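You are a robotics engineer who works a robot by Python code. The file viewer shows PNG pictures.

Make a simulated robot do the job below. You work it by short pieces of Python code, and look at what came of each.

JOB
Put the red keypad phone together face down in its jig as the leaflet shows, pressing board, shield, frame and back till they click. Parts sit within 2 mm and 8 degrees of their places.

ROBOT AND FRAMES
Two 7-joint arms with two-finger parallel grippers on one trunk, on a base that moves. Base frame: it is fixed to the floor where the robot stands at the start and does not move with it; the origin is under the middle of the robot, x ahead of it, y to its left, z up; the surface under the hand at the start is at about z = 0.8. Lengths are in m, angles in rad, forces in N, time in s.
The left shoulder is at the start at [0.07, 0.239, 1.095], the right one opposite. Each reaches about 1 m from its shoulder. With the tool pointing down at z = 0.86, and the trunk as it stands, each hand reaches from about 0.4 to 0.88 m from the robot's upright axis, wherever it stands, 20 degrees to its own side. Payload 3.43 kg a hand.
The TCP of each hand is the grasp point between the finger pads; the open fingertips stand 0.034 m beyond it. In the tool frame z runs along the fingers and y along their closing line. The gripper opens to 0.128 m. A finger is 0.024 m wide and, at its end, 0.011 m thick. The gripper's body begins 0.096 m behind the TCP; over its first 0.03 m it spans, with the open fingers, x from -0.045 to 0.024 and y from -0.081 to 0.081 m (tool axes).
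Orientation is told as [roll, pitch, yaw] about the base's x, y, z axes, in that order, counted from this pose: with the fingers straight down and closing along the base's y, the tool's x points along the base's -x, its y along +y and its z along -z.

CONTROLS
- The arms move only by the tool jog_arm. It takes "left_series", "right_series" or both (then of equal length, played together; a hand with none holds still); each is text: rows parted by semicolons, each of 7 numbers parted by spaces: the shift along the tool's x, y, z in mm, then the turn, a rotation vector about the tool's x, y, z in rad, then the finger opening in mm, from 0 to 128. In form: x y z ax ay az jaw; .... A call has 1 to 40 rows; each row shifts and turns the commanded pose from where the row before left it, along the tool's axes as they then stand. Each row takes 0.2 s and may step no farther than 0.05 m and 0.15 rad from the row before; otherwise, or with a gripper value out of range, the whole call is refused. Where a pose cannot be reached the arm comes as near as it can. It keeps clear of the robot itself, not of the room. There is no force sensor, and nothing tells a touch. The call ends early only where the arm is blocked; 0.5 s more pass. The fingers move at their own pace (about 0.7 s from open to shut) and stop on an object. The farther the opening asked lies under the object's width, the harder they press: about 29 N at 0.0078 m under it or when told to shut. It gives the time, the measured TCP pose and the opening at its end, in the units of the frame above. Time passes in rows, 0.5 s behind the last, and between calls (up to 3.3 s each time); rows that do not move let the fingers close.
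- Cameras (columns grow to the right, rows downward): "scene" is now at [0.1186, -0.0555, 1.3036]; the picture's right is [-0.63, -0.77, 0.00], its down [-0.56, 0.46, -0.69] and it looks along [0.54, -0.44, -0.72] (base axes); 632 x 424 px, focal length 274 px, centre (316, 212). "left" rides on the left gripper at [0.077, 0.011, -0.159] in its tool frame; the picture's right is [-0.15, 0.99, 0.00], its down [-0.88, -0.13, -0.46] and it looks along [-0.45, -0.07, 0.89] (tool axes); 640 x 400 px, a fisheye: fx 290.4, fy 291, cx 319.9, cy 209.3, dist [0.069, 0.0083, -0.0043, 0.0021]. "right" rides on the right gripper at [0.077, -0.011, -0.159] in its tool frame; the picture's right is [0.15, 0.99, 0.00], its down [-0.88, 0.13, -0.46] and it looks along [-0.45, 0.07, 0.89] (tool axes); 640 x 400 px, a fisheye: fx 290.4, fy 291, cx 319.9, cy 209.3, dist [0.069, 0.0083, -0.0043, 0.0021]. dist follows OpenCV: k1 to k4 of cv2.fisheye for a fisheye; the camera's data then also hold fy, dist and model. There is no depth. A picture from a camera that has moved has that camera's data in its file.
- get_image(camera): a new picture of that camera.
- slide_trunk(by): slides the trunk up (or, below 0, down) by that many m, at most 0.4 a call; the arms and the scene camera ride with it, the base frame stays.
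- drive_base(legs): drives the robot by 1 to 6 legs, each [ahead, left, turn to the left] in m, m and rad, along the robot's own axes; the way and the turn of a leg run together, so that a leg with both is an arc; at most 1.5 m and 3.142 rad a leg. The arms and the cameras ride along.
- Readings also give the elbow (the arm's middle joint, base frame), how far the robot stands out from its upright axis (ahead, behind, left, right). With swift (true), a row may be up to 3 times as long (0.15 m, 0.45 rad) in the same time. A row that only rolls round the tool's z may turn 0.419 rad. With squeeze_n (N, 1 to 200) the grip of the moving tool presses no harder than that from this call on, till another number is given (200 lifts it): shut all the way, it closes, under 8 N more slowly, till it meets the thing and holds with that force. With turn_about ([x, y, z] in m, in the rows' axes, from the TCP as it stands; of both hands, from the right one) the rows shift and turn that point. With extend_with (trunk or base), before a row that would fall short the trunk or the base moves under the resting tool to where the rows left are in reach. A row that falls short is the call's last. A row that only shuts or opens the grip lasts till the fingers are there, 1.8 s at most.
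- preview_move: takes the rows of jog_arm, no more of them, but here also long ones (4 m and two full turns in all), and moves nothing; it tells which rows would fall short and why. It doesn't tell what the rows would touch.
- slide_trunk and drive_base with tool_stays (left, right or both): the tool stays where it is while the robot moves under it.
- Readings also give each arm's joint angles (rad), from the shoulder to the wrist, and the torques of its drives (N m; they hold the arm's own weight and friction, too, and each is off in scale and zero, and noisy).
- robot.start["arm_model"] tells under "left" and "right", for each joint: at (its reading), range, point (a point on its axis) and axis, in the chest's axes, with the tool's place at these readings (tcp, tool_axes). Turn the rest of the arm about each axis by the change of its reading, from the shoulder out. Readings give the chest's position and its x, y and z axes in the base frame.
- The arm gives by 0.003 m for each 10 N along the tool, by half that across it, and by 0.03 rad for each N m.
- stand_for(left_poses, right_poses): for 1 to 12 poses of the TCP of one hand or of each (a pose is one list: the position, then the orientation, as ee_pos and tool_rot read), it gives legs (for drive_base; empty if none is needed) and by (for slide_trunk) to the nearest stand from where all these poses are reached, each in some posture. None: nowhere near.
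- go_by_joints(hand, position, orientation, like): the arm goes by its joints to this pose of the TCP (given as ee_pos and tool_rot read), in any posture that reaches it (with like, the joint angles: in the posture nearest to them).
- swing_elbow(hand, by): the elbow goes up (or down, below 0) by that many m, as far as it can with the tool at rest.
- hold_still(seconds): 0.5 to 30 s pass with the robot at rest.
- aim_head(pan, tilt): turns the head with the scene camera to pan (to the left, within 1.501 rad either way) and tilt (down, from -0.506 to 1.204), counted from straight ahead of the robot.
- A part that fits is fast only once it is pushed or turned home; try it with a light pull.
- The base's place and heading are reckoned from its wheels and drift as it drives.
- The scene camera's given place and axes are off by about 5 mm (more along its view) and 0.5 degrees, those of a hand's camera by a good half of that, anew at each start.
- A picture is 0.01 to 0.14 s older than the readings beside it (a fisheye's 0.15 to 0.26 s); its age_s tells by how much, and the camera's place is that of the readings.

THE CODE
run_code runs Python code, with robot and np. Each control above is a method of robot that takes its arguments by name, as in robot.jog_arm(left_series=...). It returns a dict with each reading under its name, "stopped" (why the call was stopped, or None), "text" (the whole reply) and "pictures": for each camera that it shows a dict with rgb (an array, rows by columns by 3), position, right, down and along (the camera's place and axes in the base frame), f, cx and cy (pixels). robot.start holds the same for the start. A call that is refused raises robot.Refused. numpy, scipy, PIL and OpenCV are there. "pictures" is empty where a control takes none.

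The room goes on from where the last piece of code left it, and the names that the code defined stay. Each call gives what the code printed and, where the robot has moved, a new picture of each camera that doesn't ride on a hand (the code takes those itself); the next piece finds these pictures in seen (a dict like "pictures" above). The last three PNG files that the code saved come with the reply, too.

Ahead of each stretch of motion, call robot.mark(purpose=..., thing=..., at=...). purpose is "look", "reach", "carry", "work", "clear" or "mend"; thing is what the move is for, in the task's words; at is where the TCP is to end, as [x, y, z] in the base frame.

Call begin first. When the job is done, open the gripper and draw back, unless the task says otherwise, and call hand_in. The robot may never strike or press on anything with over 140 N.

Request:
begin()

```text
The code runs in /workdir/runs/start0.
t: 0.0
left_ee_pos: [0.5187, -0.0562, 1.082]
left_tool_rot: [0.002, 0.003, 0.001]
left_opening: 0.1279
left_joint angles: [1.805, 0.126, -1.251, 1.62, -1.311, 1.897, -1.567]
left_joint torques: [18.24, 1.02, 15.93, -1.11, 0.07, 0.07, 0.21]
left_elbow: [0.484, 0.2604, 1.2054]
right_ee_pos: [0.4359, -0.5667, 1.092]
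right_tool_rot: [0.002, 0.003, 0.001]
right_opening: 0.1278
right_joint angles: [0.009, 2.035, 0.168, 1.766, 2.059, -1.637, 0.25]
right_joint torques: [10.49, 23.18, 8.95, -3.01, 0.2, -0.36, -0.09]
right_elbow: [0.1002, -0.6197, 1.2905]
trunk travel left (down, up): [-0.575, 0.365]
robot x, y, heading: [0.0002, -0.0004, -0.003]
stands out: [0.584, 0.299, 0.328, 0.702]
chest position: [0.004, -0.0024, 1.0943]
chest axes: [[1.0, 0.0, -0.0033], [0.0, 1.0, 0.0021], [0.0033, -0.0021, 1.0]]
head pan, tilt: [-0.688, 0.801]
at 0 s; pictures: scene
```

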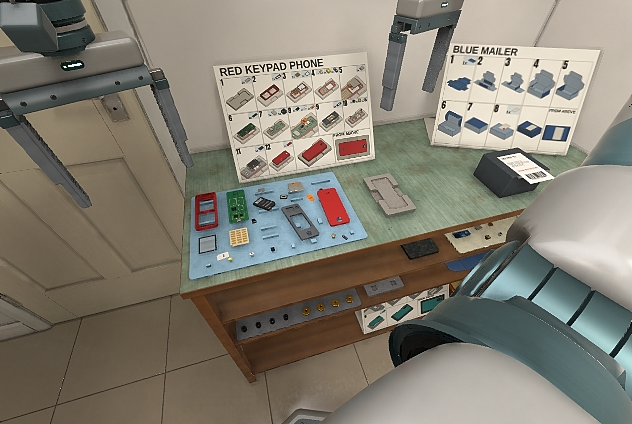

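```python
import numpy as np, cv2
from PIL import Image
print(robot.start.keys())
print(robot.start["arm_model"])
for c in ["scene","left","right"]:
    r=robot.get_image(camera=c)
    p=r["pictures"][c]
    print(c,{k:v for k,v in p.items() if k!='rgb'})
    im=Image.fromarray(p['rgb'])
    if c=="scene": im=im.resize((im.width*2,im.height*2),Image.LANCZOS)
    else: im=im.resize((im.width*2,im.height*2),Image.LANCZOS)
    im.save(f"{c}.png")
print(r['text'])
```

```text
dict_keys(['stopped', 'text', 't', 'left_ee_pos', 'left_tool_rot', 'left_opening', 'left_joint angles', 'left_joint torques', 'left_elbow', 'right_ee_pos', 'right_tool_rot', 'right_opening', 'right_joint angles', 'right_joint torques', 'right_elbow', 'trunk travel left (down, up)', 'robot x, y, heading', 'stands out', 'chest position', 'chest axes', 'head pan, tilt', 'pictures', 'arm_model'])
{'left': {'at': [1.80415, 0.12479, -1.2514, 1.61879, -1.31144, 1.897, -1.56713], 'range': [[-1.15192, 2.96706], [-0.40143, 2.56563], [-2.56563, 2.56563], [0.03491, 2.51327], [-2.86234, 2.86234], [-2.00713, 2.00713], [-3.00197, 3.00197]], 'point': [[0.0663, 0.1656, 0.0002], [0.0664, 0.2418, 0.0001], [0.1903, 0.2579, 0.0299], [0.4809, 0.2646, 0.1105], [0.5119, 0.1653, 0.1535], [0.5107, -0.0513, 0.2275], [0.511, -0.0515, 0.1725]], 'axis': [[0.0, -1.0, 0.0021], [-0.2344, 0.0021, 0.9721], [-0.9646, -0.125, -0.2323], [0.2606, -0.3136, -0.9131], [0.0051, 0.9462, -0.3235], [1.0, -0.0034, 0.0057], [-0.0057, 0.0032, 1.0]], 'slides': [False, False, False, False, False, False, False], 'tcp': [0.5121, -0.052, -0.0085], 'tool_axes': [[-1.0, -0.0002, -0.0057], [-0.0002, 1.0, -0.0032], [0.0057, -0.0032, -1.0]]}, 'right': {'at': [0.00925, 2.0354, 0.16825, 1.76592, 2.05984, -1.63782, 0.24993], 'range': [[-1.15192, 2.96706], [-0.40143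, 2.56563], [-2.56563, 2.56563], [0.03491, 2.51327], [-2.86234, 2.86234], [-2.00713, 2.00713], [-3.00197, 3.00197]], 'point': [[0.0663, -0.1609, 0.0009], [0.0663, -0.2371, 0.0011], [0.0656, -0.3519, 0.0589], [0.096, -0.6172, 0.1991], [0.2062, -0.6187, 0.2223], [0.4274, -0.5621, 0.2387], [0.4277, -0.5623, 0.1837]], 'axis': [[0.0, -1.0, 0.0021], [-0.9999, 0.0, -0.0126], [-0.0057, -0.8931, 0.4499], [-0.1786, 0.4436, 0.8783], [0.9663, 0.2472, 0.0717], [0.2475, -0.9689, 0.0047], [0.0057, -0.0034, -1.0]], 'slides': [False, False, False, False, False, False, False], 'tcp': [0.4287, -0.5629, 0.0027], 'tool_axes': [[-1.0, -0.0001, -0.0057], [-0.0001, 1.0, -0.0034], [0.0057, -0.0034, -1.0]]}}
scene {'position': array([ 0.1186, -0.0555,  1.3036]), 'right': array([-6.343e-01, -7.731e-01,  5.000e-04]), 'down': array([-0.5572,  0.4567, -0.6935]), 'along': array([ 0.5359, -0.4401, -0.7205]), 'f': 273.5, 'cx': 316.0, 'cy': 212.0, 'age_s': 0.03}
left {'position': array([ 0.4406, -0.0453,  1.2408]), 'right': array([1.463e-01, 9.893e-01, 4.000e-04]), 'down': array([ 0.8812, -0.1305,  0.4545]), 'along': array([ 0.4496, -0.0661, -0.8907]), 'f': 290.4, 'cx': 319.9, 'cy': 209.3, 'fy': 291.0, 'dist': array([ 0.069 ,  0.0083, -0.0043,  0.0021]), 'model': 'fisheye', 'age_s': 0.165}
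right {'position': array([ 0.3603, -0.5807,  1.2504]), 'right': array([-1.457e-01,  9.893e-01,  1.000e-04]), 'down': array([0.8816, 0.1298, 0.4539]), 'along': array([ 0.449 ,  0.0662, -0.891 ]), 'f': 290.4, 'cx': 319.9, 'cy': 209.3, 'fy': 291.0, 'dist': array([ 0.069 ,  0.0083, -0.0043,  0.0021]), 'model': 'fisheye', 'age_s': 0.23}
taken
at 0 s; pictures: scene.png, left.png, right.png
```

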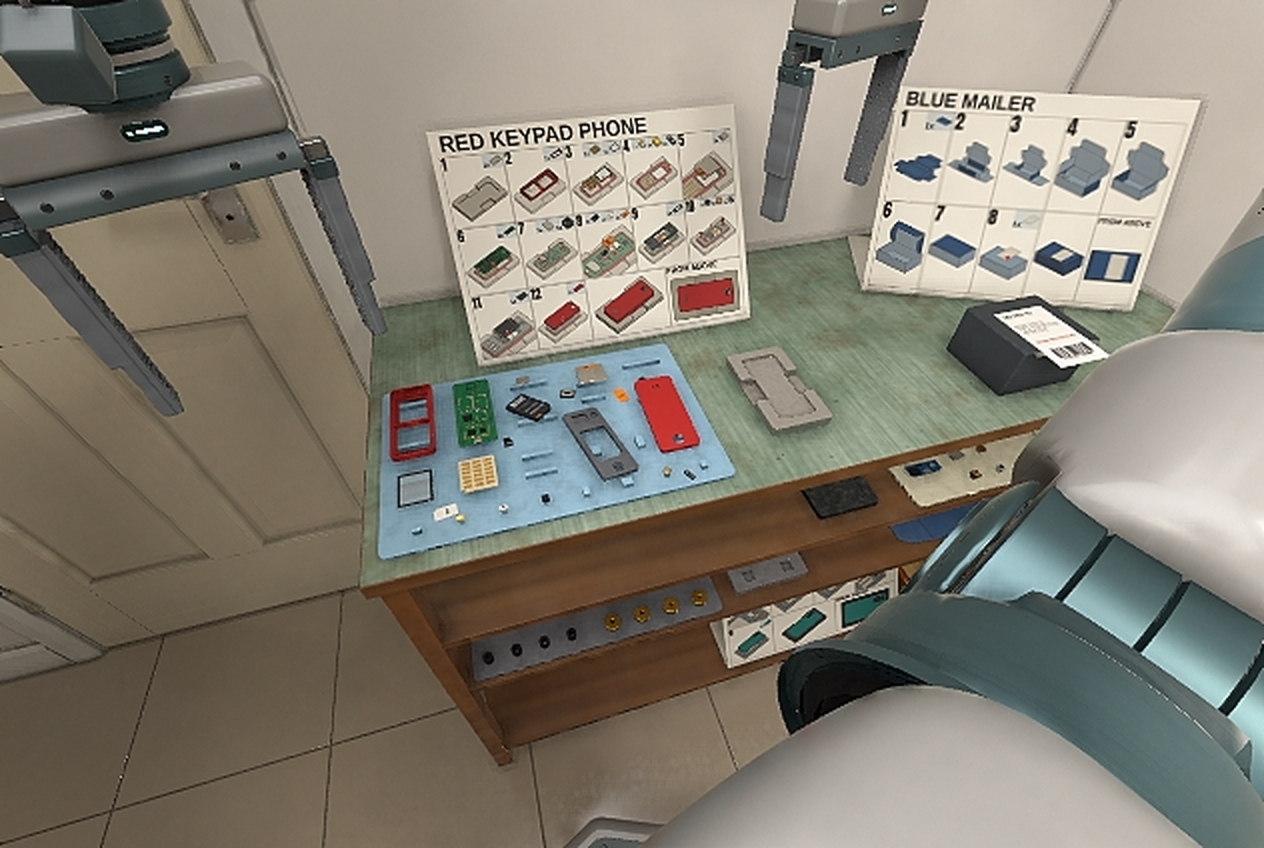

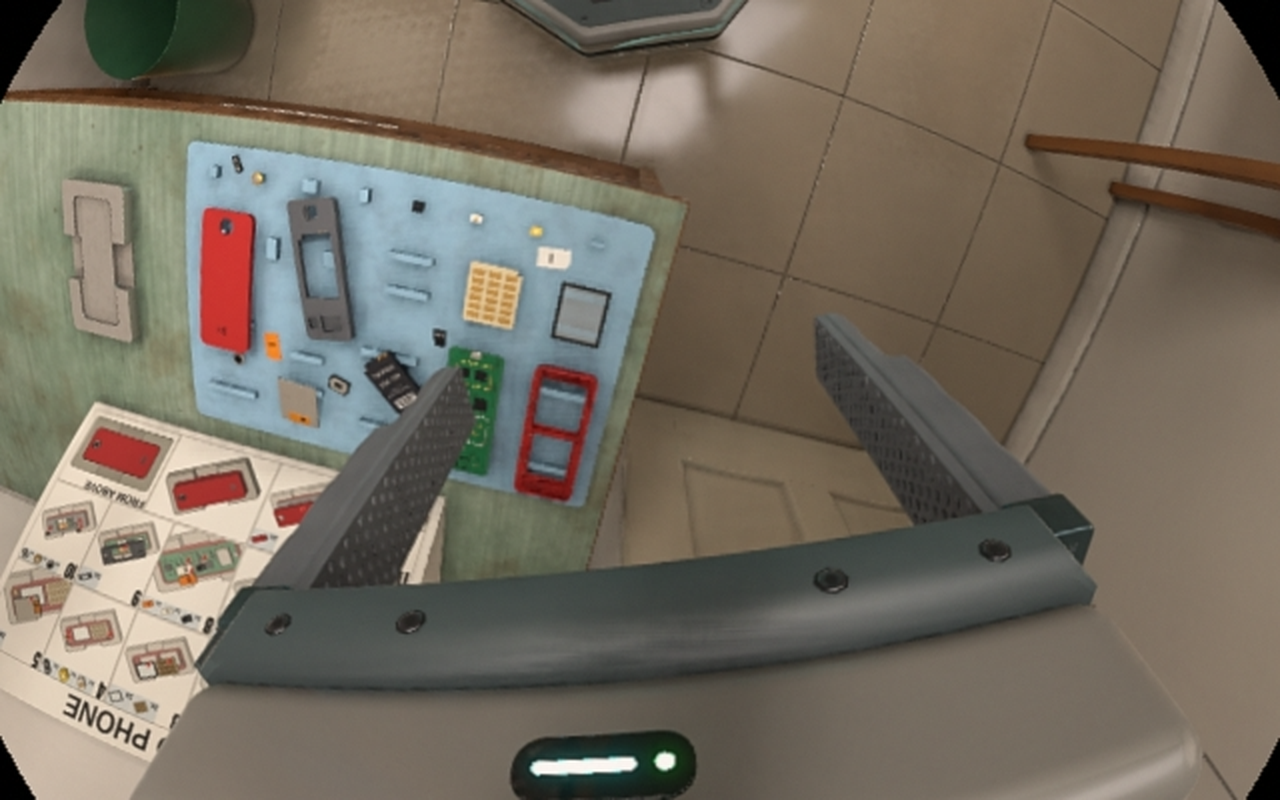

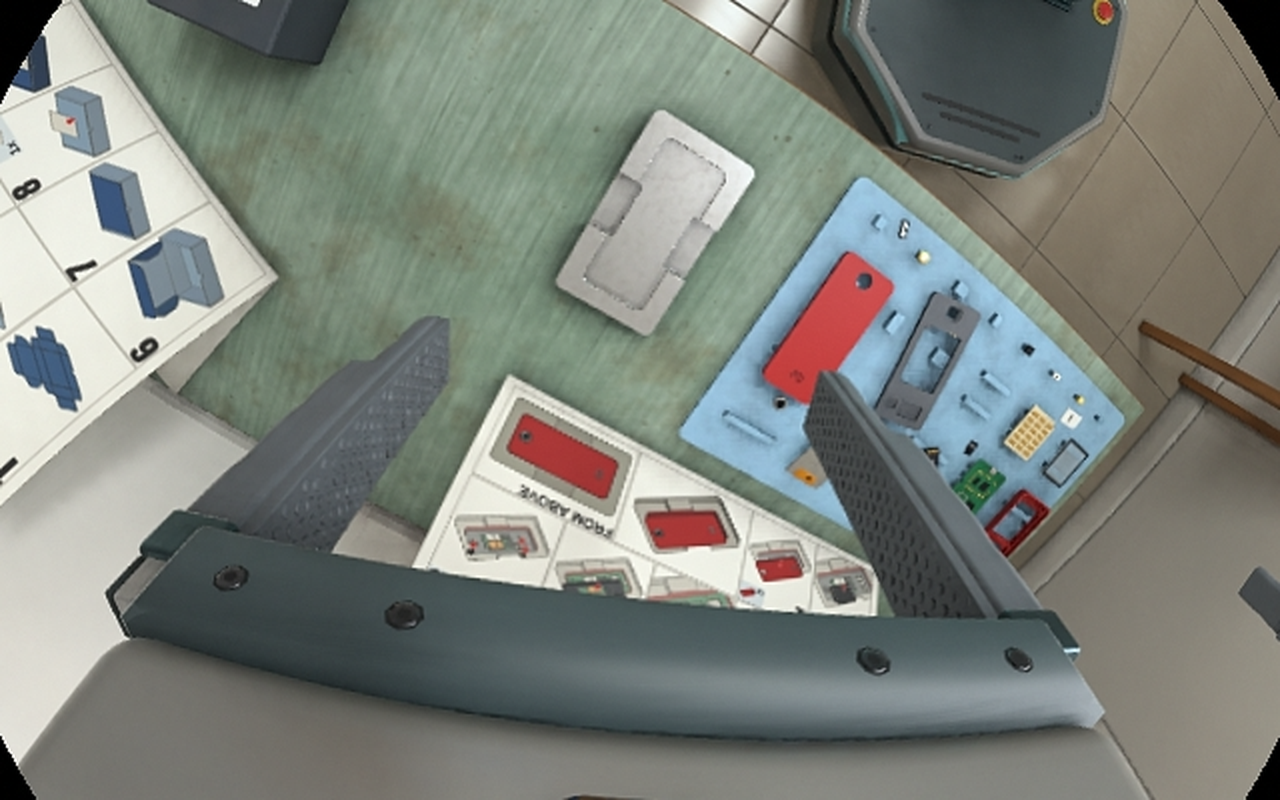

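```python
import os, pickle
lib = r'''
import numpy as np, cv2, pickle
from PIL import Image, ImageDraw
from scipy.spatial.transform import Rotation as Rot
R0=np.diag([-1.,1,-1])
def rpy2R(rpy): return Rot.from_euler('xyz',rpy).as_matrix()@R0
def R2rpy(R): return Rot.from_matrix(R@R0.T).as_euler('xyz')
def camR(p):
    M=np.array([p['right'],p['down'],p['along']],float).T
    U,_,Vt=np.linalg.svd(M); return U@Vt
def proj(p,P):
    P=np.asarray(P,float); sh=P.shape[:-1]
    Q=(P.reshape(-1,3)-p['position'])@camR(p)
    if p.get('model')=='fisheye':
        r=np.hypot(Q[:,0],Q[:,1]); th=np.arctan2(r,Q[:,2]); k=p['dist']
        td=th*(1+k[0]*th**2+k[1]*th**4+k[2]*th**6+k[3]*th**8)
        s=td/np.maximum(r,1e-12)
        u=p['f']*Q[:,0]*s+p['cx']; v=p['fy']*Q[:,1]*s+p['cy']
    else:
        u=p['f']*Q[:,0]/Q[:,2]+p['cx']; v=p['f']*Q[:,1]/Q[:,2]+p['cy']
        u[Q[:,2]<=0]=-1e4
    return np.stack([u,v],-1).reshape(sh+(2,))
def ray(p,uv):
    uv=np.asarray(uv,float); sh=uv.shape[:-1]; uv=uv.reshape(-1,2)
    if p.get('model')=='fisheye':
        x=(uv[:,0]-p['cx'])/p['f']; y=(uv[:,1]-p['cy'])/p['fy']; td=np.hypot(x,y); th=td.copy(); k=p['dist']
        for _ in range(20):
            f=th*(1+k[0]*th**2+k[1]*th**4+k[2]*th**6+k[3]*th**8)-td
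            d=1+3*k[0]*th**2+5*k[1]*th**4+7*k[2]*th**6+9*k[3]*th**8
            th=th-f/d
        s=np.sin(th)/np.maximum(td,1e-12)
        Q=np.stack([x*s,y*s,np.cos(th)],-1)
    else:
        Q=np.stack([(uv[:,0]-p['cx'])/p['f'],(uv[:,1]-p['cy'])/p['f'],np.ones(len(uv))],-1); Q/=np.linalg.norm(Q,axis=1)[:,None]
    return (Q@camR(p).T).reshape(sh+(3,))
def hit(p,uv,z):
    d=ray(p,uv); t=(z-p['position'][2])/d[...,2]
    return p['position']+d*t[...,None]
def tri(obs):
    A=np.zeros((3,3)); b=np.zeros(3)
    for p,uv in obs:
        d=ray(p,uv); M=np.eye(3)-np.outer(d,d); A+=M; b+=M@p['position']
    X=np.linalg.solve(A,b)
    return X,[np.round(proj(p,X)-np.array(uv),1) for p,uv in obs]
def warp(p,O,U,V,w,h,res,interp=cv2.INTER_CUBIC):
    # plane picture: centre O, right U, down V, size w,h (m), res m/px
    nx,ny=int(round(w/res)),int(round(h/res))
    a=(np.arange(nx)-(nx-1)/2)*res; b=(np.arange(ny)-(ny-1)/2)*res
    P=np.asarray(O)+a[None,:,None]*np.asarray(U)+b[:,None,None]*np.asarray(V)
    uv=proj(p,P).astype(np.float32)
    return cv2.remap(p['rgb'],uv[...,0],uv[...,1],interp)
def save(a,n): Image.fromarray(a).save(n)
def crop(p,u0,v0,u1,v1,s,grid=10):
    im=Image.fromarray(p['rgb']).crop((u0,v0,u1,v1)).resize(((u1-u0)*s,(v1-v0)*s),Image.BICUBIC)
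    if grid:
        d=ImageDraw.Draw(im)
        for u in range((u0//grid+1)*grid,u1,grid):
            x=(u-u0+.5)*s; d.line([x,0,x,6],fill=(255,255,0)); d.text((x+2,6),str(u),fill=(255,255,0))
        for v in range((v0//grid+1)*grid,v1,grid):
            y=(v-v0+.5)*s; d.line([0,y,6,y],fill=(255,255,0)); d.text((8,y-5),str(v),fill=(255,255,0))
    return np.array(im)
'''
open('lib.py','w').write(lib); exec(lib)
P0={c:robot.get_image(camera=c)['pictures'][c] for c in ['scene','left','right']}
S,L,Rr=P0['scene'],P0['left'],P0['right']
# jig corners / mat corners
print(tri([(S,(389.5,174)),(L,(66.5,170.5)),(Rr,(278,142))]))
for name,o in dict(matFR=[(S,(367.5,237.5)),(L,(94.5,71)),(Rr,(431,88))],matBR=[(S,(333,172)),(L,(99,206)),(Rr,(340,218))],
   matFL=[(S,(190,279.5)),(L,(327,114)),(Rr,(564,208))],
   leafBR=[(S,(375,159)),(L,(48.5,201.5)),(Rr,(255,187.5))],
   leafTL=[(S,(213,65.5))],).items():
    if len(o)>1: print(name,tri(o))
for c in P0: save(warp(P0[c],(0.5,-0.38,0.8),(0,-1,0),(-1,0,0),0.9,0.7,0.0007),f'o_{c}.png')
```

```text
(array([ 0.49865388, -0.63946559,  0.75906732]), [array([-6.1,  5.7]), array([-10.3,  -2.3]), array([-3.1,  4.7])])
matFR (array([ 0.35367318, -0.4078274 ,  0.80011408]), [array([ 0.8, -1.2]), array([ 1.9, -0.1]), array([ 0.4, -0.7])])
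matBR (array([ 0.59280294, -0.51021227,  0.80115298]), [array([-0.1, -1.4]), array([1.2, 0.8]), array([ 0.3, -2.9])])
matFL (array([ 0.50491008, -0.04156674,  0.80717692]), [array([ 0.6, -1.2]), array([ 1.7, -0.6]), array([-0.3, -0.5])])
leafBR (array([ 0.56026764, -0.66235371,  0.79666379]), [array([ 0.4, -1. ]), array([1.3, 0.6]), array([ 0.5, -1.8])])
at 0 s; pictures: o_scene.png, o_left.png, o_right.png
```

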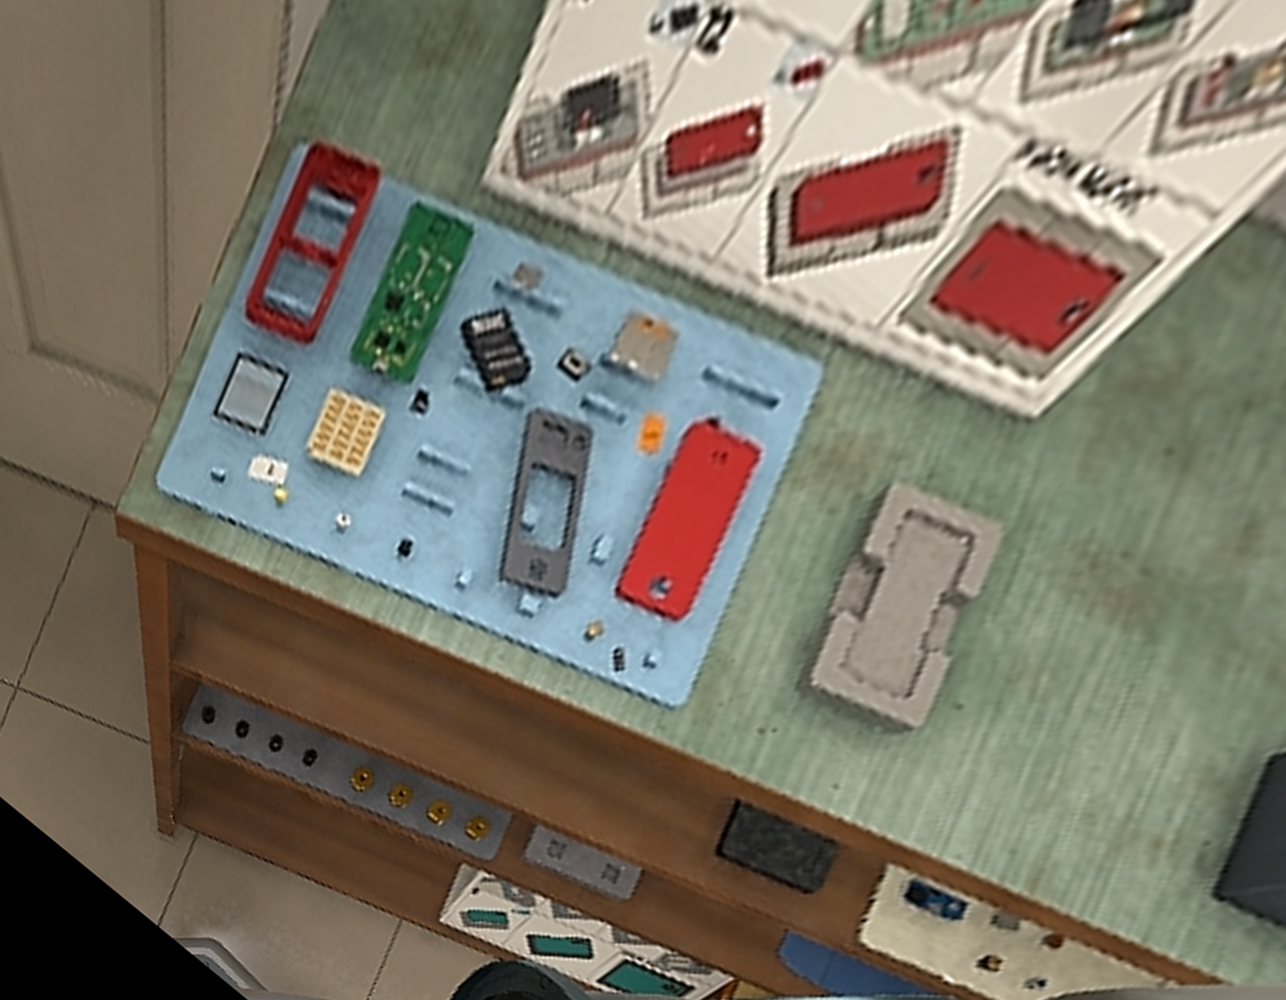

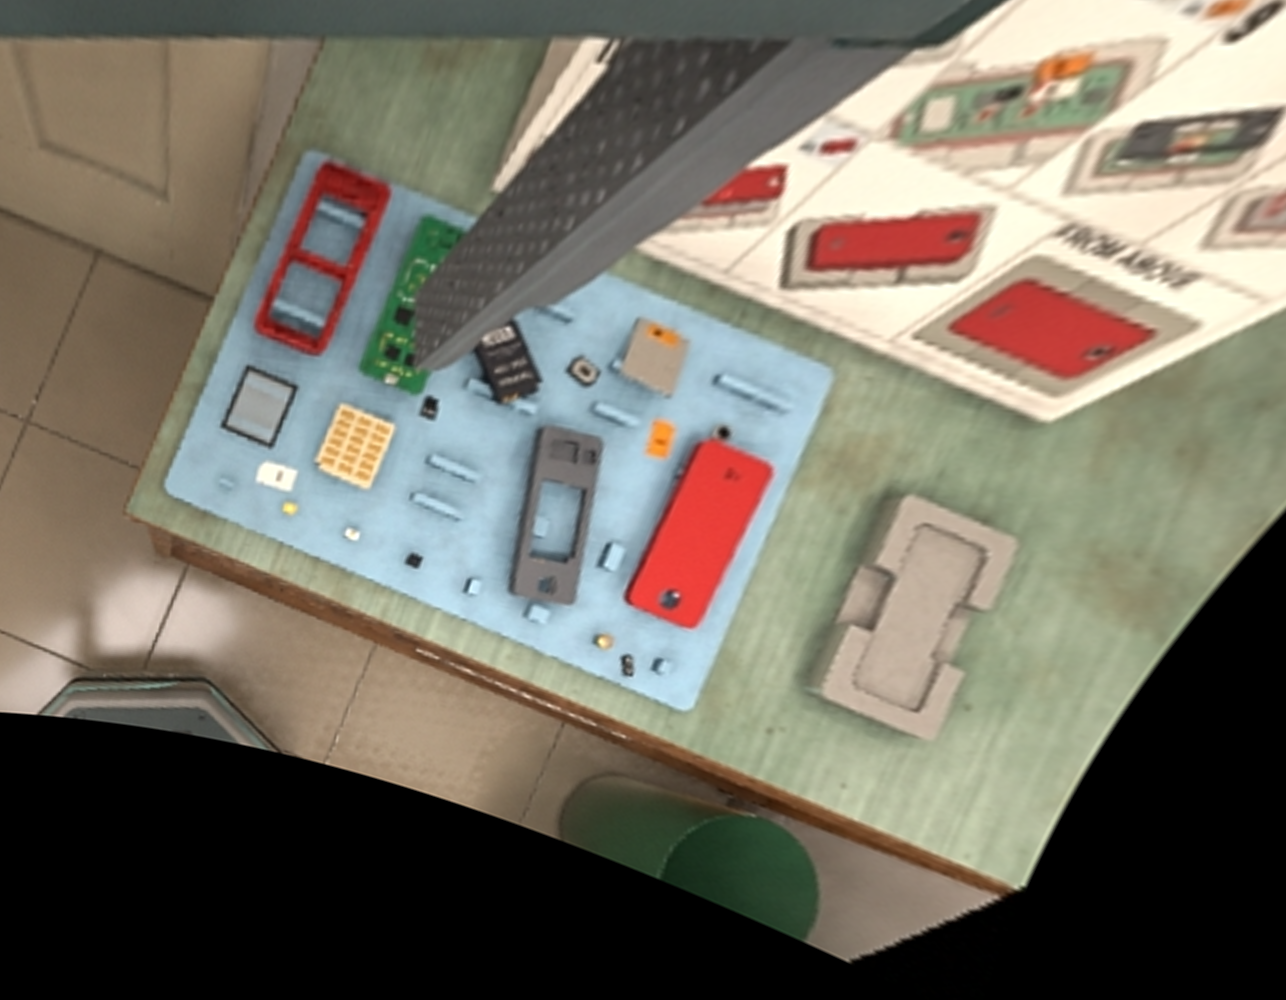

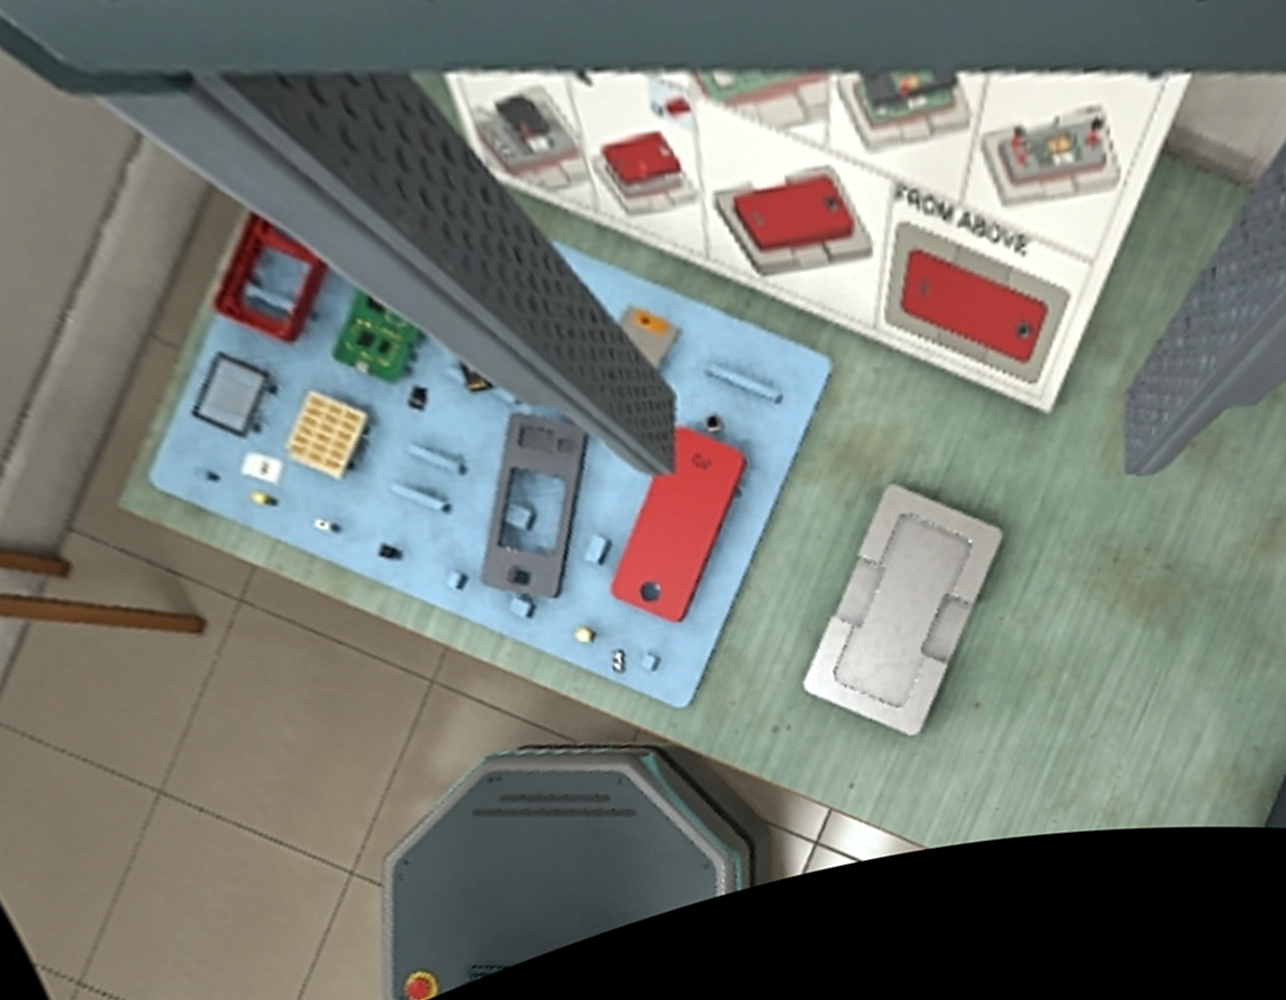

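```python
BL=hit(S,(239.5,182.5),0.8); BR=hit(S,(375,159),0.8)
print(BL,BR)
u=(BR-BL)/np.linalg.norm(BR-BL); print(u,np.linalg.norm(BR-BL), np.degrees(np.arctan2(u[1],u[0])))
def onplane(p,uv,O,n):
    d=ray(p,uv); return p['position']+d*((O-p['position'])@n/(d@n))[...,None]
TL=onplane(S,np.array((213,65.5)),BL,u); TR=onplane(S,np.array((366.5,52)),BR,u)
print(TL,TR, TL-BL, TR-BR)
print(tri([(S,(213,65.5)),(L,(82,380))]))
v=(TL-BL)/np.linalg.norm(TL-BL)
C=(TL+BR)/2
save(warp(S,C,u,-v,0.46,0.36,0.0004),'a.png')
save(warp(L,C,u,-v,0.46,0.36,0.0004),'b.png')
```

```text
[ 0.72170754 -0.26850123  0.8       ] [ 0.55436987 -0.65314224  0.8       ]
[-0.39893152 -0.91698072  0.        ] 0.41946465875967565 -113.51139938069223
[ 0.84169451 -0.32070143  1.06832915] [ 0.69631702 -0.7148962   1.05949125] [ 0.11998696 -0.05220021  0.26832915] [ 0.14194715 -0.06175396  0.25949125]
(array([ 0.57971033, -0.22542435,  1.16029636]), [array([-0.7, -4.8]), array([ 4.5, -8.5])])
at 0 s; pictures: a.png, b.png
```

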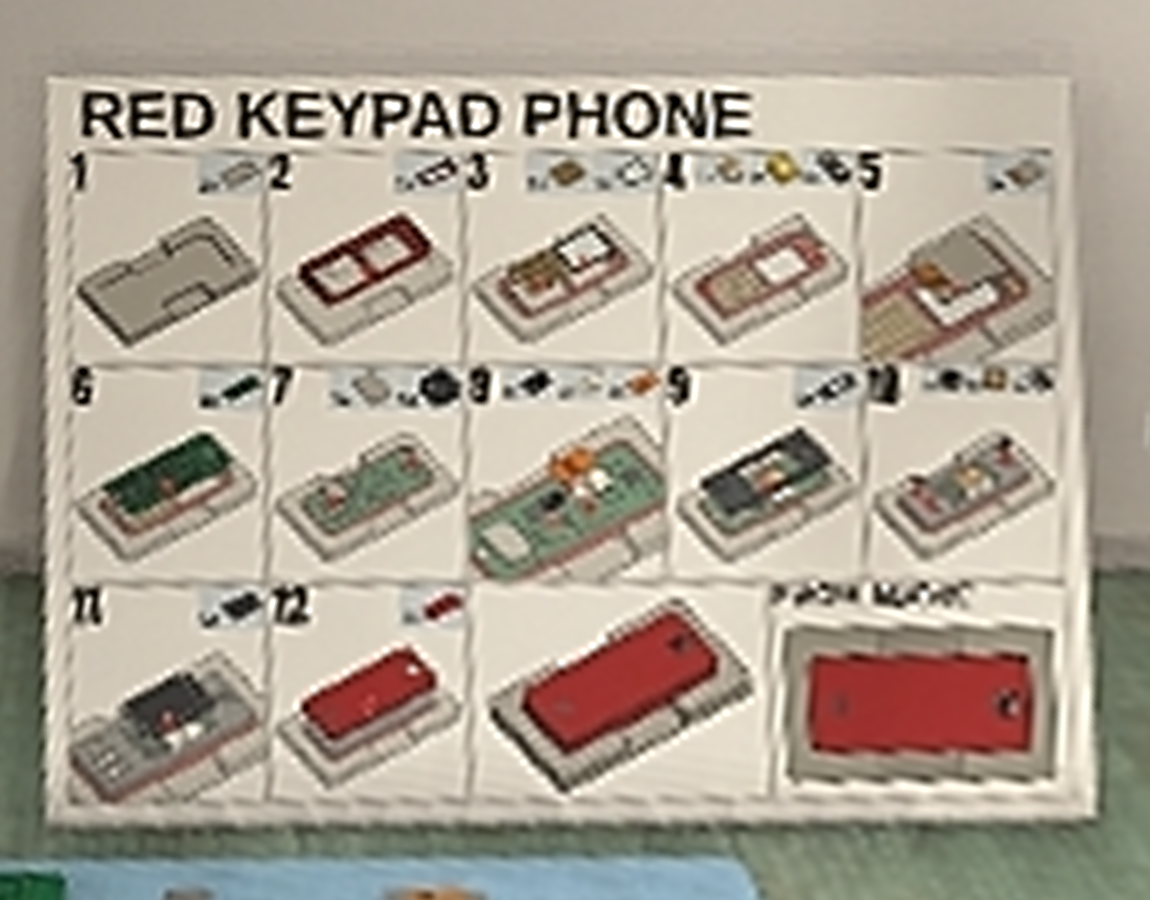

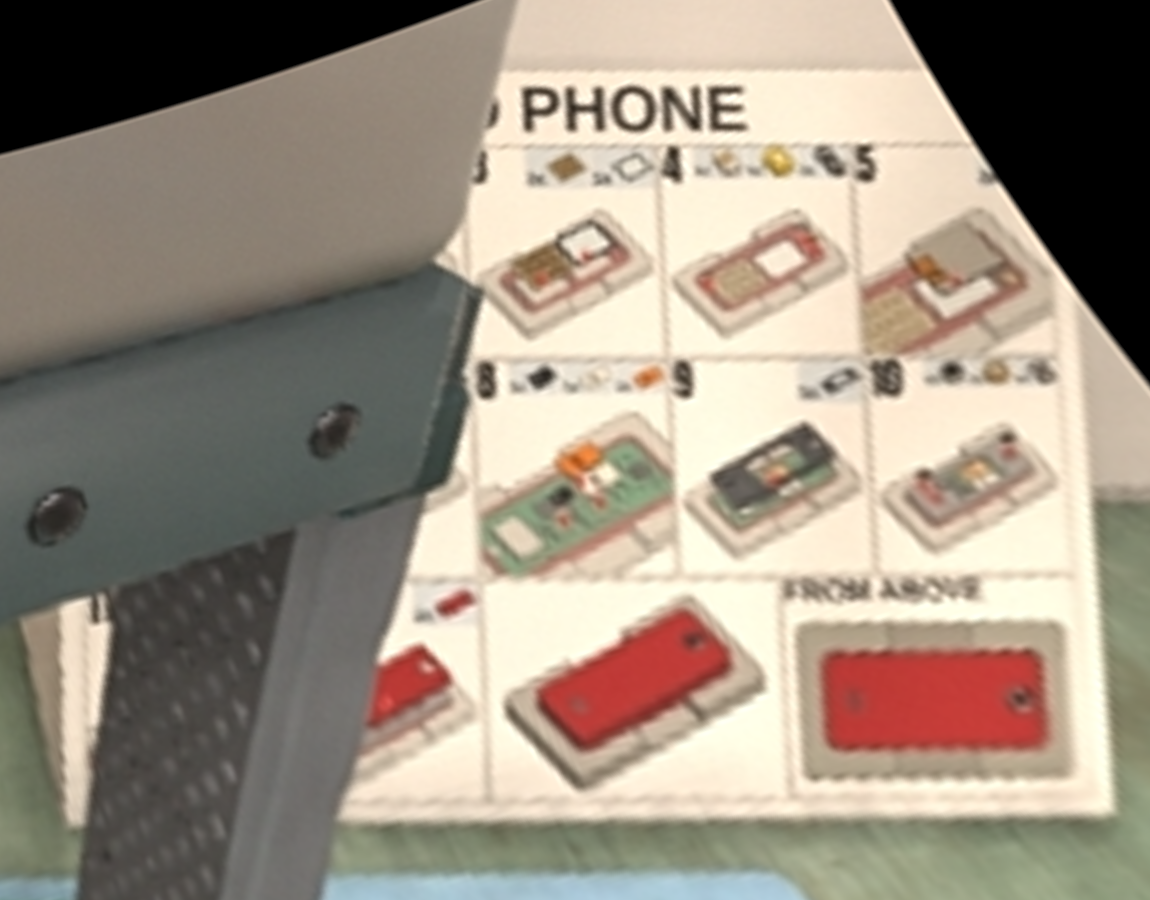

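```python
lib2=r'''
TH=np.radians(-23.0)
EA=np.array([np.cos(TH),np.sin(TH),0]); EB=np.array([-np.sin(TH),np.cos(TH),0]); EZ=np.array([0,0,1.])
TT=np.array([EA,EB,EZ]).T
def T2B(p): return np.asarray(p,float)@TT.T
def B2T(p): return np.asarray(p,float)@TT
def Rt(yaw=0,pitch=0,roll=0):
    # orientation in the table frame, degrees
    return TT@Rot.from_euler('xyz',[roll,pitch,yaw],degrees=True).as_matrix()@R0
def mkrows(p0,Rm0,j0,wps):
    # wps: list of (p,R,jaw,n or None,[step])
    rows=[]; p,R,j=np.array(p0,float),Rm0,j0
    for w in wps:
        p1,R1,j1=np.array(w[0],float),w[1],w[2]; n=w[3] if len(w)>3 else None
        rv=Rot.from_matrix(R.T@R1).as_rotvec()
        nmin=max(1,int(np.ceil(np.linalg.norm(p1-p)/0.045)),int(np.ceil(np.linalg.norm(rv)/0.14)))
        n=max(n or 1,nmin)
        for k in range(n):
            Rk=R@Rot.from_rotvec(rv*k/n).as_matrix()
            d=Rk.T@(p1-p)/n*1000
            rows.append(list(d)+list(rv/n)+[j+(j1-j)*(k+1)/n if (len(w)>4 and w[4]) else j1])
        p,R,j=p1,R1,j1
    return rows,p,R,j
def rtxt(rows): return "; ".join(" ".join(f"{x:.5f}" if 3<=i<6 else f"{x:.3f}" for i,x in enumerate(r)) for r in rows)
'''
open('lib2.py','w').write(lib2); exec(lib2)
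st=robot.start
Rr0=rpy2R(st['right_tool_rot']); pr0=np.array(st['right_ee_pos'])
camT=Rr0.T@(Rr['position']-pr0); camRT=Rr0.T@camR(Rr)
print(camT,camRT)
def fakecam(p,R):
    M=R@camRT
    return dict(Rr,position=p+R@camT,right=M[:,0],down=M[:,1],along=M[:,2])
lu=u.copy(); lv=(TL-BL+TR-BR); lv/=np.linalg.norm(lv); lv-=lu*(lv@lu); ln=np.cross(lv,lu); 
print('lean',np.degrees(np.arccos(lv[2])),ln)
LO=BL-np.array([0,0,0.])
def cell(i,j): return LO+lu*(0.009+0.08*(j+.5))+lv*(0.009+0.087*(2-i+.5))
pts=np.array([[x,y,z] for x in(-.012,.012) for y in (-.014,.014) for z in (.034,)]+[[x,y,z] for x in(-.045,.024) for y in (-.083,.083) for z in (-.096,-.16)]+[[x,y,z] for x in(-.06,.1) for y in (-.06,.06) for z in (-.16,-.28)])
def evalpose(p,R,cells):
    c=fakecam(p,R); out=[]
    for (i,j) in cells:
        C=cell(i,j); q=proj(c,np.array([C,C+lu*.001,C+lv*.001]))
        cs=proj(c,np.array([C+a*.04*lu+b*.043*lv for a in(-1,1) for b in (-1,1)]))
        out.append(((i,j),np.round(q[0]),round(np.linalg.norm(q[1]-q[0]),2),round(np.linalg.norm(q[2]-q[0]),2),cs.min(0).round(),cs.max(0).round()))
    return out
for yaw,pitch,roll in [(90,0,-15),(90,0,-25),(-90,0,15),(-90,0,25),(-90,0,5)]:
    R=Rt(yaw,pitch,roll)
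    W=pts@R.T
    for zc in (0.885,0.91):
        p=T2B([0.7,-0.15,zc]); d=((p+W-LO)@ln).max(); p=p-EA*(d+0.025)/(EA@ln)
        print(yaw,roll,B2T(p).round(3),B2T(R[:,2]).round(2))
        for o in evalpose(p,R,[(0,1),(1,1),(0,2),(1,2),(2,2),(0,3),(1,3)]): print('   ',*o)
```

```text
[ 0.07608882 -0.01360802 -0.15819998] [[ 0.14471388 -0.88032241 -0.45176361]
 [ 0.98947082  0.12982134  0.06398375]
 [ 0.00232223 -0.45626624  0.88984028]]
lean 28.421583719900635 [ 0.80645643 -0.35084804 -0.47595555]
90 -15 [ 0.747 -0.15   0.885] [ 0.26 -0.   -0.97]
    (0, 1) [ 47. 313.] 1.34 1.66 [-55. 236.] [128. 377.]
    (1, 1) [175. 267.] 1.15 1.42 [ 99. 200.] [229. 330.]
    (0, 2) [ -5. 186.] 2.12 2.11 [-122.   84.] [ 97. 282.]
    (1, 2) [164. 153.] 1.73 1.73 [75. 79.] [234. 235.]
    (2, 2) [283. 138.] 1.34 1.06 [229.  79.] [331. 200.]
    (0, 3) [-33.  -4.] 2.59 2.51 [-142. -102.] [ 81. 117.]
    (1, 3) [166.  -1.] 2.02 1.96 [ 75. -98.] [250.  84.]
90 -15 [ 0.76 -0.15  0.91] [ 0.26 -0.   -0.97]
    (0, 1) [ 91. 297.] 1.27 1.62 [ -5. 222.] [163. 362.]
    (1, 1) [211. 254.] 1.1 1.28 [146. 192.] [261. 315.]
    (0, 2) [ 53. 173.] 2.01 2.07 [-58.  80.] [144. 266.]
    (1, 2) [209. 146.] 1.59 1.5 [134.  80.] [271. 222.]
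    (2, 2) [310. 135.] 1.23 0.89 [262.  81.] [352. 192.]
    (0, 3) [37. -8.] 2.42 2.42 [ -65. -107.] [145. 103.]
    (1, 3) [218.   6.] 1.83 1.68 [134. -87.] [288.  81.]
90 -25 [ 0.745 -0.15   0.885] [ 0.42 -0.   -0.91]
    (0, 1) [ 60. 278.] 1.25 1.44 [-24. 214.] [133. 331.]
    (1, 1) [181. 252.] 1.11 1.35 [110. 194.] [235. 305.]
    (0, 2) [ 24. 162.] 1.8 1.74 [-67.  79.] [109. 239.]
    (1, 2) [173. 144.] 1.59 1.62 [94. 79.] [242. 214.]
    (2, 2) [293. 137.] 1.3 1.14 [236.  79.] [345. 193.]
    (0, 3) [6. 4.] 2.1 1.99 [-77. -77.] [99. 99.]
    (1, 3) [176.   5.] 1.82 1.82 [ 94. -77.] [257.  79.]
90 -25 [ 0.758 -0.15   0.91 ] [ 0.42 -0.   -0.91]
    (0, 1) [100. 269.] 1.2 1.45 [ 19. 206.] [168. 323.]
    (1, 1) [217. 243.] 1.07 1.26 [154. 188.] [270. 296.]
    (0, 2) [ 73. 155.] 1.75 1.76 [-16.  77.] [153. 230.]
    (1, 2) [216. 141.] 1.5 1.48 [147.  77.] [281. 206.]
    (2, 2) [323. 136.] 1.22 0.99 [271.  81.] [370. 188.]
    (0, 3) [63.  1.] 2.03 2.01 [-19. -78.] [156.  90.]
    (1, 3) [225.  11.] 1.7 1.65 [147. -71.] [298.  81.]
-90 15 [ 0.747 -0.15   0.885] [ 0.26  0.   -0.97]
    (0, 1) [652. 216.] 2.01 1.89 [547. 107.] [761. 318.]
    (1, 1) [504. 150.] 1.75 1.73 [422.  64.] [604. 245.]
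    (0, 2) [574. 334.] 1.48 1.58 [487. 245.] [676. 407.]
    (1, 2) [457. 265.] 1.31 1.47 [391. 185.] [545. 340.]
    (2, 2) [361. 209.] 1.12 1.08 [317. 146.] [421. 276.]
    (0, 3) [508. 405.] 0.97 1.29 [441. 341.] [589. 457.]
    (1, 3) [418. 341.] 0.87 1.21 [366. 277.] [486. 398.]
-90 15 [ 0.76 -0.15  0.91] [ 0.26  0.   -0.97]
    (0, 1) [603. 192.] 1.95 1.91 [503.  89.] [712. 294.]
    (1, 1) [460. 134.] 1.64 1.57 [388.  57.] [551. 223.]
    (0, 2) [535. 311.] 1.43 1.59 [454. 223.] [635. 386.]
    (1, 2) [422. 245.] 1.25 1.36 [364. 170.] [502. 318.]
    (2, 2) [336. 195.] 1.06 0.95 [299. 137.] [387. 258.]
    (0, 3) [477. 384.] 0.93 1.29 [415. 319.] [556. 438.]
    (1, 3) [391. 321.] 0.84 1.14 [345. 259.] [452. 378.]
-90 25 [ 0.745 -0.15   0.885] [ 0.42  0.   -0.91]
    (0, 1) [623. 195.] 1.7 1.56 [534. 103.] [711. 279.]
    (1, 1) [493. 143.] 1.6 1.6 [415.  63.] [581. 226.]
    (0, 2) [562. 302.] 1.33 1.36 [483. 226.] [647. 364.]
    (1, 2) [452. 250.] 1.24 1.38 [386. 178.] [533. 316.]
    (2, 2) [352. 205.] 1.11 1.12 [305. 143.] [413. 267.]
    (0, 3) [506. 373.] 0.94 1.15 [442. 317.] [580. 418.]
    (1, 3) [416. 325.] 0.86 1.15 [363. 268.] [482. 375.]
-90 25 [ 0.758 -0.15   0.91 ] [ 0.42  0.   -0.91]
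    (0, 1) [582. 177.] 1.69 1.62 [494.  88.] [672. 262.]
    (1, 1) [451. 129.] 1.53 1.52 [380.  56.] [535. 209.]
    (0, 2) [526. 285.] 1.31 1.4 [451. 209.] [612. 349.]
    (1, 2) [417. 234.] 1.2 1.32 [357. 165.] [493. 300.]
    (2, 2) [324. 193.] 1.06 1.01 [283. 135.] [378. 252.]
    (0, 3) [477. 358.] 0.91 1.17 [416. 301.] [549. 405.]
    (1, 3) [388. 310.] 0.84 1.11 [340. 253.] [449. 361.]
-90 5 [ 0.75  -0.15   0.885] [ 0.09  0.   -1.  ]
    (0, 1) [679. 241.] 2.45 2.35 [553. 108.] [821. 369.]
    (1, 1) [510. 156.] 1.94 1.86 [426.  64.] [623. 266.]
    (0, 2) [578. 372.] 1.65 1.87 [483. 267.] [700. 459.]
    (1, 2) [457. 280.] 1.38 1.55 [392. 191.] [551. 366.]
    (2, 2) [367. 214.] 1.14 1.02 [328. 148.] [425. 286.]
    (0, 3) [500. 441.] 0.99 1.45 [433. 367.] [589. 500.]
    (1, 3) [414. 357.] 0.87 1.26 [366. 287.] [482. 421.]
-90 5 [ 0.764 -0.15   0.91 ] [ 0.09  0.   -1.  ]
    (0, 1) [621. 209.] 2.31 2.29 [507.  88.] [757. 334.]
    (1, 1) [465. 138.] 1.76 1.58 [394.  57.] [563. 237.]
    (0, 2) [536. 340.] 1.56 1.82 [450. 238.] [652. 428.]
    (1, 2) [423. 255.] 1.3 1.37 [368. 174.] [505. 337.]
    (2, 2) [346. 199.] 1.07 0.87 [312. 139.] [393. 265.]
    (0, 3) [470. 413.] 0.94 1.42 [409. 338.] [553. 475.]
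    (1, 3) [390. 333.] 0.85 1.16 [348. 266.] [449. 396.]
at 0 s; pictures: none, as the robot has not moved
```

```python
ptsO=np.array([[x,y,z] for x in(-.012,.012) for y in (-.078,.078) for z in (.034,)]+[[x,y,z] for x in(-.045,.024) for y in (-.083,.083) for z in (-.096,-.16)]+[[x,y,z] for x in(-.06,.1) for y in (-.06,.06) for z in (-.16,-.28)])
print([B2T(cell(1,j)).round(3) for j in range(5)], B2T(cell(0,0)),B2T(cell(2,0)))
for pitch in (-50,-60,-68):
    R=Rt(0,pitch,0); W=ptsO@R.T
    for zc in (0.99,1.02):
        p=T2B([0.7,B2T(cell(1,3))[1],zc]); d=((p+W-LO)@ln).max(); p=p-EA*(d+0.02)/(EA@ln)
        print(pitch,B2T(p).round(3),B2T(R[:,2]).round(2))
        for o in evalpose(p,R,[(0,3),(1,3),(2,3),(0,2),(1,2),(0,4),(1,4)]): print('   ',*o)
R=Rt(0,-55,0); p=T2B([0.815,-0.25,1.0])
rows,*_=mkrows(pr0,Rr0,128,[(p,R,128)])
print(robot.preview_move(right_series=rtxt(rows))['text'])
```

```text
[array([ 0.835, -0.015,  0.923]), array([ 0.834, -0.095,  0.923]), array([ 0.834, -0.175,  0.923]), array([ 0.833, -0.255,  0.923]), array([ 0.832, -0.335,  0.923])] [ 0.87660937 -0.01512333  0.99919981] [ 0.79379641 -0.01438416  0.84617214]
-50 [ 0.805 -0.255  0.99 ] [ 0.77  0.   -0.64]
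    (0, 3) [314. 234.] 1.2 1.13 [262. 176.] [371. 284.]
    (1, 3) [330. 128.] 1.3 1.3 [272.  65.] [389. 189.]
    (2, 3) [347.  18.] 1.31 1.21 [286. -39.] [404.  81.]
    (0, 2) [405. 245.] 1.06 1.08 [352. 190.] [457. 290.]
    (1, 2) [427. 145.] 1.14 1.23 [371.  82.] [479. 203.]
    (0, 4) [220. 221.] 1.15 1.13 [176. 165.] [272. 273.]
    (1, 4) [228. 115.] 1.24 1.29 [177.  57.] [286. 175.]
-50 [ 0.822 -0.255  1.02 ] [ 0.77  0.   -0.64]
    (0, 3) [320. 194.] 1.25 1.22 [265. 133.] [378. 249.]
    (1, 3) [337.  84.] 1.32 1.3 [277.  22.] [396. 147.]
    (2, 3) [353. -22.] 1.29 1.12 [293. -74.] [408.  39.]
    (0, 2) [414. 207.] 1.1 1.16 [359. 148.] [466. 258.]
    (1, 2) [435. 103.] 1.15 1.23 [378.  40.] [484. 164.]
    (0, 4) [222. 181.] 1.19 1.22 [175. 123.] [277. 237.]
    (1, 4) [233.  71.] 1.25 1.29 [179.  15.] [293. 132.]
-60 [ 0.807 -0.255  0.99 ] [ 0.87  0.   -0.5 ]
    (0, 3) [316. 220.] 1.19 1.06 [265. 164.] [374. 266.]
    (1, 3) [333. 115.] 1.37 1.36 [273.  47.] [398. 177.]
    (2, 3) [353.  -6.] 1.46 1.39 [286. -72.] [418.  65.]
    (0, 2) [406. 231.] 1.06 1.03 [352. 178.] [462. 273.]
    (1, 2) [434. 134.] 1.18 1.28 [374.  66.] [492. 192.]
    (0, 4) [222. 207.] 1.14 1.06 [176. 153.] [273. 256.]
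    (1, 4) [225. 101.] 1.3 1.35 [176.  40.] [286. 163.]
-60 [ 0.823 -0.255  1.02 ] [ 0.87  0.   -0.5 ]
    (0, 3) [322. 182.] 1.27 1.19 [267. 120.] [383. 235.]
    (1, 3) [340.  68.] 1.42 1.41 [277.  -1.] [406. 135.]
    (2, 3) [360. -52.] 1.47 1.32 [ 293. -114.] [425.  18.]
    (0, 2) [417. 196.] 1.11 1.14 [360. 136.] [474. 244.]
    (1, 2) [445.  90.] 1.22 1.33 [383.  20.] [502. 154.]
    (0, 4) [222. 169.] 1.21 1.19 [175. 110.] [277. 223.]
    (1, 4) [229.  54.] 1.34 1.4 [175.  -7.] [292. 119.]
-68 [ 0.806 -0.255  0.99 ] [ 0.93  0.   -0.37]
    (0, 3) [317. 208.] 1.18 0.99 [268. 155.] [376. 252.]
    (1, 3) [335. 106.] 1.42 1.38 [273.  36.] [404. 168.]
    (2, 3) [357. -23.] 1.6 1.55 [285. -97.] [431.  55.]
    (0, 2) [407. 220.] 1.05 0.97 [353. 170.] [464. 260.]
    (1, 2) [440. 126.] 1.21 1.3 [376.  56.] [503. 184.]
    (0, 4) [224. 196.] 1.14 1.0 [175. 144.] [273. 241.]
    (1, 4) [223.  92.] 1.34 1.37 [171.  29.] [285. 154.]
-68 [ 0.822 -0.255  1.02 ] [ 0.93  0.   -0.37]
    (0, 3) [323. 172.] 1.28 1.15 [269. 112.] [386. 223.]
    (1, 3) [343.  57.] 1.5 1.5 [277. -17.] [415. 127.]
    (2, 3) [366. -74.] 1.64 1.51 [ 292. -146.] [440.   5.]
    (0, 2) [419. 187.] 1.12 1.11 [361. 128.] [479. 233.]
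    (1, 2) [453.  82.] 1.28 1.4 [386.   6.] [516. 147.]
    (0, 4) [223. 159.] 1.22 1.15 [173. 102.] [277. 211.]
    (1, 4) [225.  44.] 1.42 1.48 [172. -21.] [291. 110.]
every row is in reach
at 0 s; pictures: scene
```

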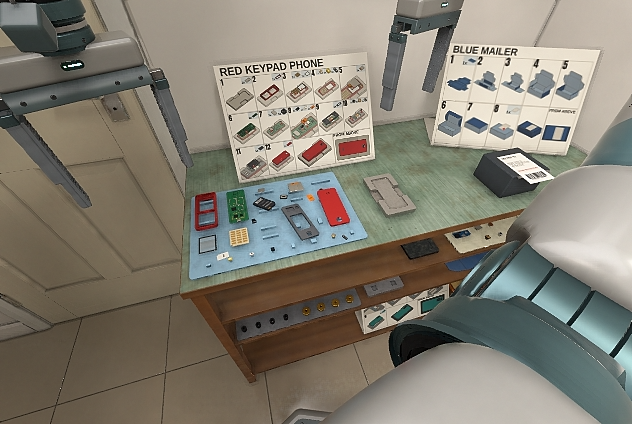

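```python
from scipy.optimize import differential_evolution
def free(uv):
    u_,v_=uv[...,0],uv[...,1]
    m=np.minimum.reduce([u_-4,635-u_,v_-4,350-np.hypot(u_-320,v_-205),(262+0.09*(u_-55))-v_, np.maximum(np.abs(u_-315)-55,150-v_)])
    return m
def score(x,cells,sgn,ret=False):
    R=Rt(sgn*90+x[0],x[1],x[2]); W=pts@R.T
    p=T2B([0.7,x[3],x[4]]); d=((p+W-LO)@ln).max(); p=p-EA*(d+0.022)/(EA@ln)
    c=fakecam(p,R); s=[];pen=0
    for (i,j) in cells:
        C=cell(i,j); q=proj(c,np.array([C,C+lu*.001,C+lv*.001]))
        s.append(np.linalg.svd(np.array([q[1]-q[0],q[2]-q[0]]))[1][1])
        cs=proj(c,np.array([C+a*.036*lu+b*lv for a in(-1,0,1) for b in (-.03,0,.042)]))
        pen+=np.maximum(0,-free(cs)).sum()
    pen+=max(0,0.85-(p+W)[:,2].min())*1000
    if ret: return p,R,np.round(s,2),pen
    return -min(s)-0.3*np.mean(s)+0.02*pen
for cells in ([(0,3),(1,3),(0,4),(1,4)],[(0,3),(1,3)]):
  for sgn in (1,-1):
    r=differential_evolution(score,[(-50,50),(-40,40),(-45,45),(-.45,-.1),(.87,1.02)],args=(cells,sgn),seed=0,maxiter=60,tol=1e-3,polish=False)
    p,R,s,pen=score(r.x,cells,sgn,True); print(sgn,r.x.round(3),B2T(p).round(3),s,pen)
```

```text
1 [-11.047  17.418 -33.142  -0.269   0.895] [ 0.75  -0.269  0.895] [1.52 1.4  1.51 1.4 ] 0.0
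-1 [-5.266 25.77  28.08  -0.321  0.898] [ 0.751 -0.321  0.898] [1.49 1.39 1.49 1.39] 0.0
1 [  2.116 -14.009 -36.745  -0.183   0.919] [ 0.763 -0.183  0.919] [1.62 1.6 ] 0.0
-1 [-18.498  -4.071  40.462  -0.323   0.922] [ 0.763 -0.323  0.922] [1.58 1.58] 0.0
at 0 s; pictures: none, as the robot has not moved
```

```python
lib3=r'''
LOG=globals().get('LOG',[]); PICS=globals().get('PICS',[])
def rd(r,h='right'): return np.array(r[h+'_ee_pos']),rpy2R(r[h+'_tool_rot']),r[h+'_opening']
def tang(R): return Rot.from_matrix(TT.T@R@R0.T).as_euler('xyz',degrees=True)[::-1]
def go(wps,h='right',**kw):
    c=CMD[h]; rows,p,R,j=mkrows(c[0],c[1],c[2],wps)
    r=robot.jog_arm(**{h+'_series':rtxt(rows)},**kw)
    CMD[h]=[p,R,j]; LAST['r']=r
    pm,Rm,o=rd(r,h); LOG.append((h,p.copy(),R.copy(),j,{k:v for k,v in r.items() if k!='pictures'}))
    print(f"t={r['t']} rows={len(rows)} stopped={r['stopped']} T={(B2T(pm)*1000).round(1)} err={(B2T(pm-p)*1000).round(1)} ypr={tang(Rm).round(2)} open={o*1000:.1f}")
    if r['stopped']: print(r['text'])
    return r
def snap(cam='right',name=None):
    r=robot.get_image(camera=cam); p=r['pictures'][cam]
    p=dict(p,cam=cam,rd={k:v for k,v in LAST['r'].items() if k!='pictures'},cmd={h:[np.array(x) for x in CMD[h]] for h in CMD},name=name,idx=len(PICS))
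    PICS.append(p); pickle.dump(p,open(f'pic{len(PICS)-1}.pkl','wb'))
    if cam!='scene':
        pm,Rm,o=rd(LAST['r'],cam)
        print('pic',len(PICS)-1,cam,'camT',(Rm.T@(p['position']-pm)*1000).round(1),'drot',(Rot.from_matrix((Rm@CAMR[cam]).T@camR(p)).as_rotvec()*1000).round(1))
    return p
def big(p,s=2): return cv2.resize(p['rgb'],None,fx=s,fy=s,interpolation=cv2.INTER_CUBIC)
'''
open('lib3.py','w').write(lib3)
LAST={'r':st}
CMD={h:[np.array(st[h+'_ee_pos']),rpy2R(st[h+'_tool_rot']),128] for h in ('left','right')}
def orth(M):
    U,_,Vt=np.linalg.svd(M); return U@Vt
CAMR={'right':rpy2R(st['right_tool_rot']).T@camR(Rr),'left':rpy2R(st['left_tool_rot']).T@camR(L)}
exec(lib3)
for c in ('scene','left','right'): snap(c)
tgt=T2B([0.812,-0.295,1.008])
robot.mark(purpose="look",thing="leaflet",at=list(tgt))
r=go([(tgt,Rt(0,-55,0),128,8)])
print(r['text'])
p=snap()
save(big(p),'a.png')
save(warp(p,(cell(0,3)+cell(1,4))/2,lu,-lv,0.24,0.2,0.0002),'b.png')
```

```text
pic 1 left camT [  78.6   11.3 -158.5] drot [-0.  0.  0.]
pic 2 right camT [  76.1  -13.6 -158.2] drot [-0.  0. -0.]
t=3.0 rows=8 stopped=None T=[ 808.8 -295.1 1008.1] err=[-3.2 -0.1  0.1] ypr=[-3.0e-02 -5.5e+01  2.3e-01] open=127.8
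t: 3.0
left_ee_pos: [0.5183, -0.056, 1.0821]
left_tool_rot: [0.002, 0.003, 0.001]
left_opening: 0.1279
left_joint angles: [1.805, 0.124, -1.251, 1.62, -1.311, 1.897, -1.566]
left_joint torques: [18.2, 1.08, 15.31, -0.93, 0.04, 0.06, 0.15]
left_elbow: [0.484, 0.2604, 1.2054]
right_ee_pos: [0.6292, -0.5877, 1.0081]
right_tool_rot: [0.004, -0.96, -0.402]
right_opening: 0.1278
right_joint angles: [-0.342, 1.873, 0.255, 2.023, 0.822, -0.916, 1.361]
right_joint torques: [14.51, 20.94, 8.92, 0.06, -0.49, -0.32, 0.01]
right_elbow: [0.1432, -0.6465, 1.2103]
right joints allow a turn about the tool's z of: [1.745, -5.585]
trunk travel left (down, up): [-0.575, 0.365]
robot x, y, heading: [0.0002, -0.0004, -0.003]
stands out: [0.691, 0.299, 0.328, 0.731]
chest position: [0.0041, -0.0023, 1.0943]
chest axes: [[1.0, 0.0, -0.0035], [0.0, 1.0, 0.0021], [0.0035, -0.0021, 1.0]]
head pan, tilt: [-0.688, 0.801]
pic 3 right camT [  75.8  -10.8 -157.5] drot [-0.4  4.5  1. ]
at 3 s; pictures: scene, a.png, b.png
```

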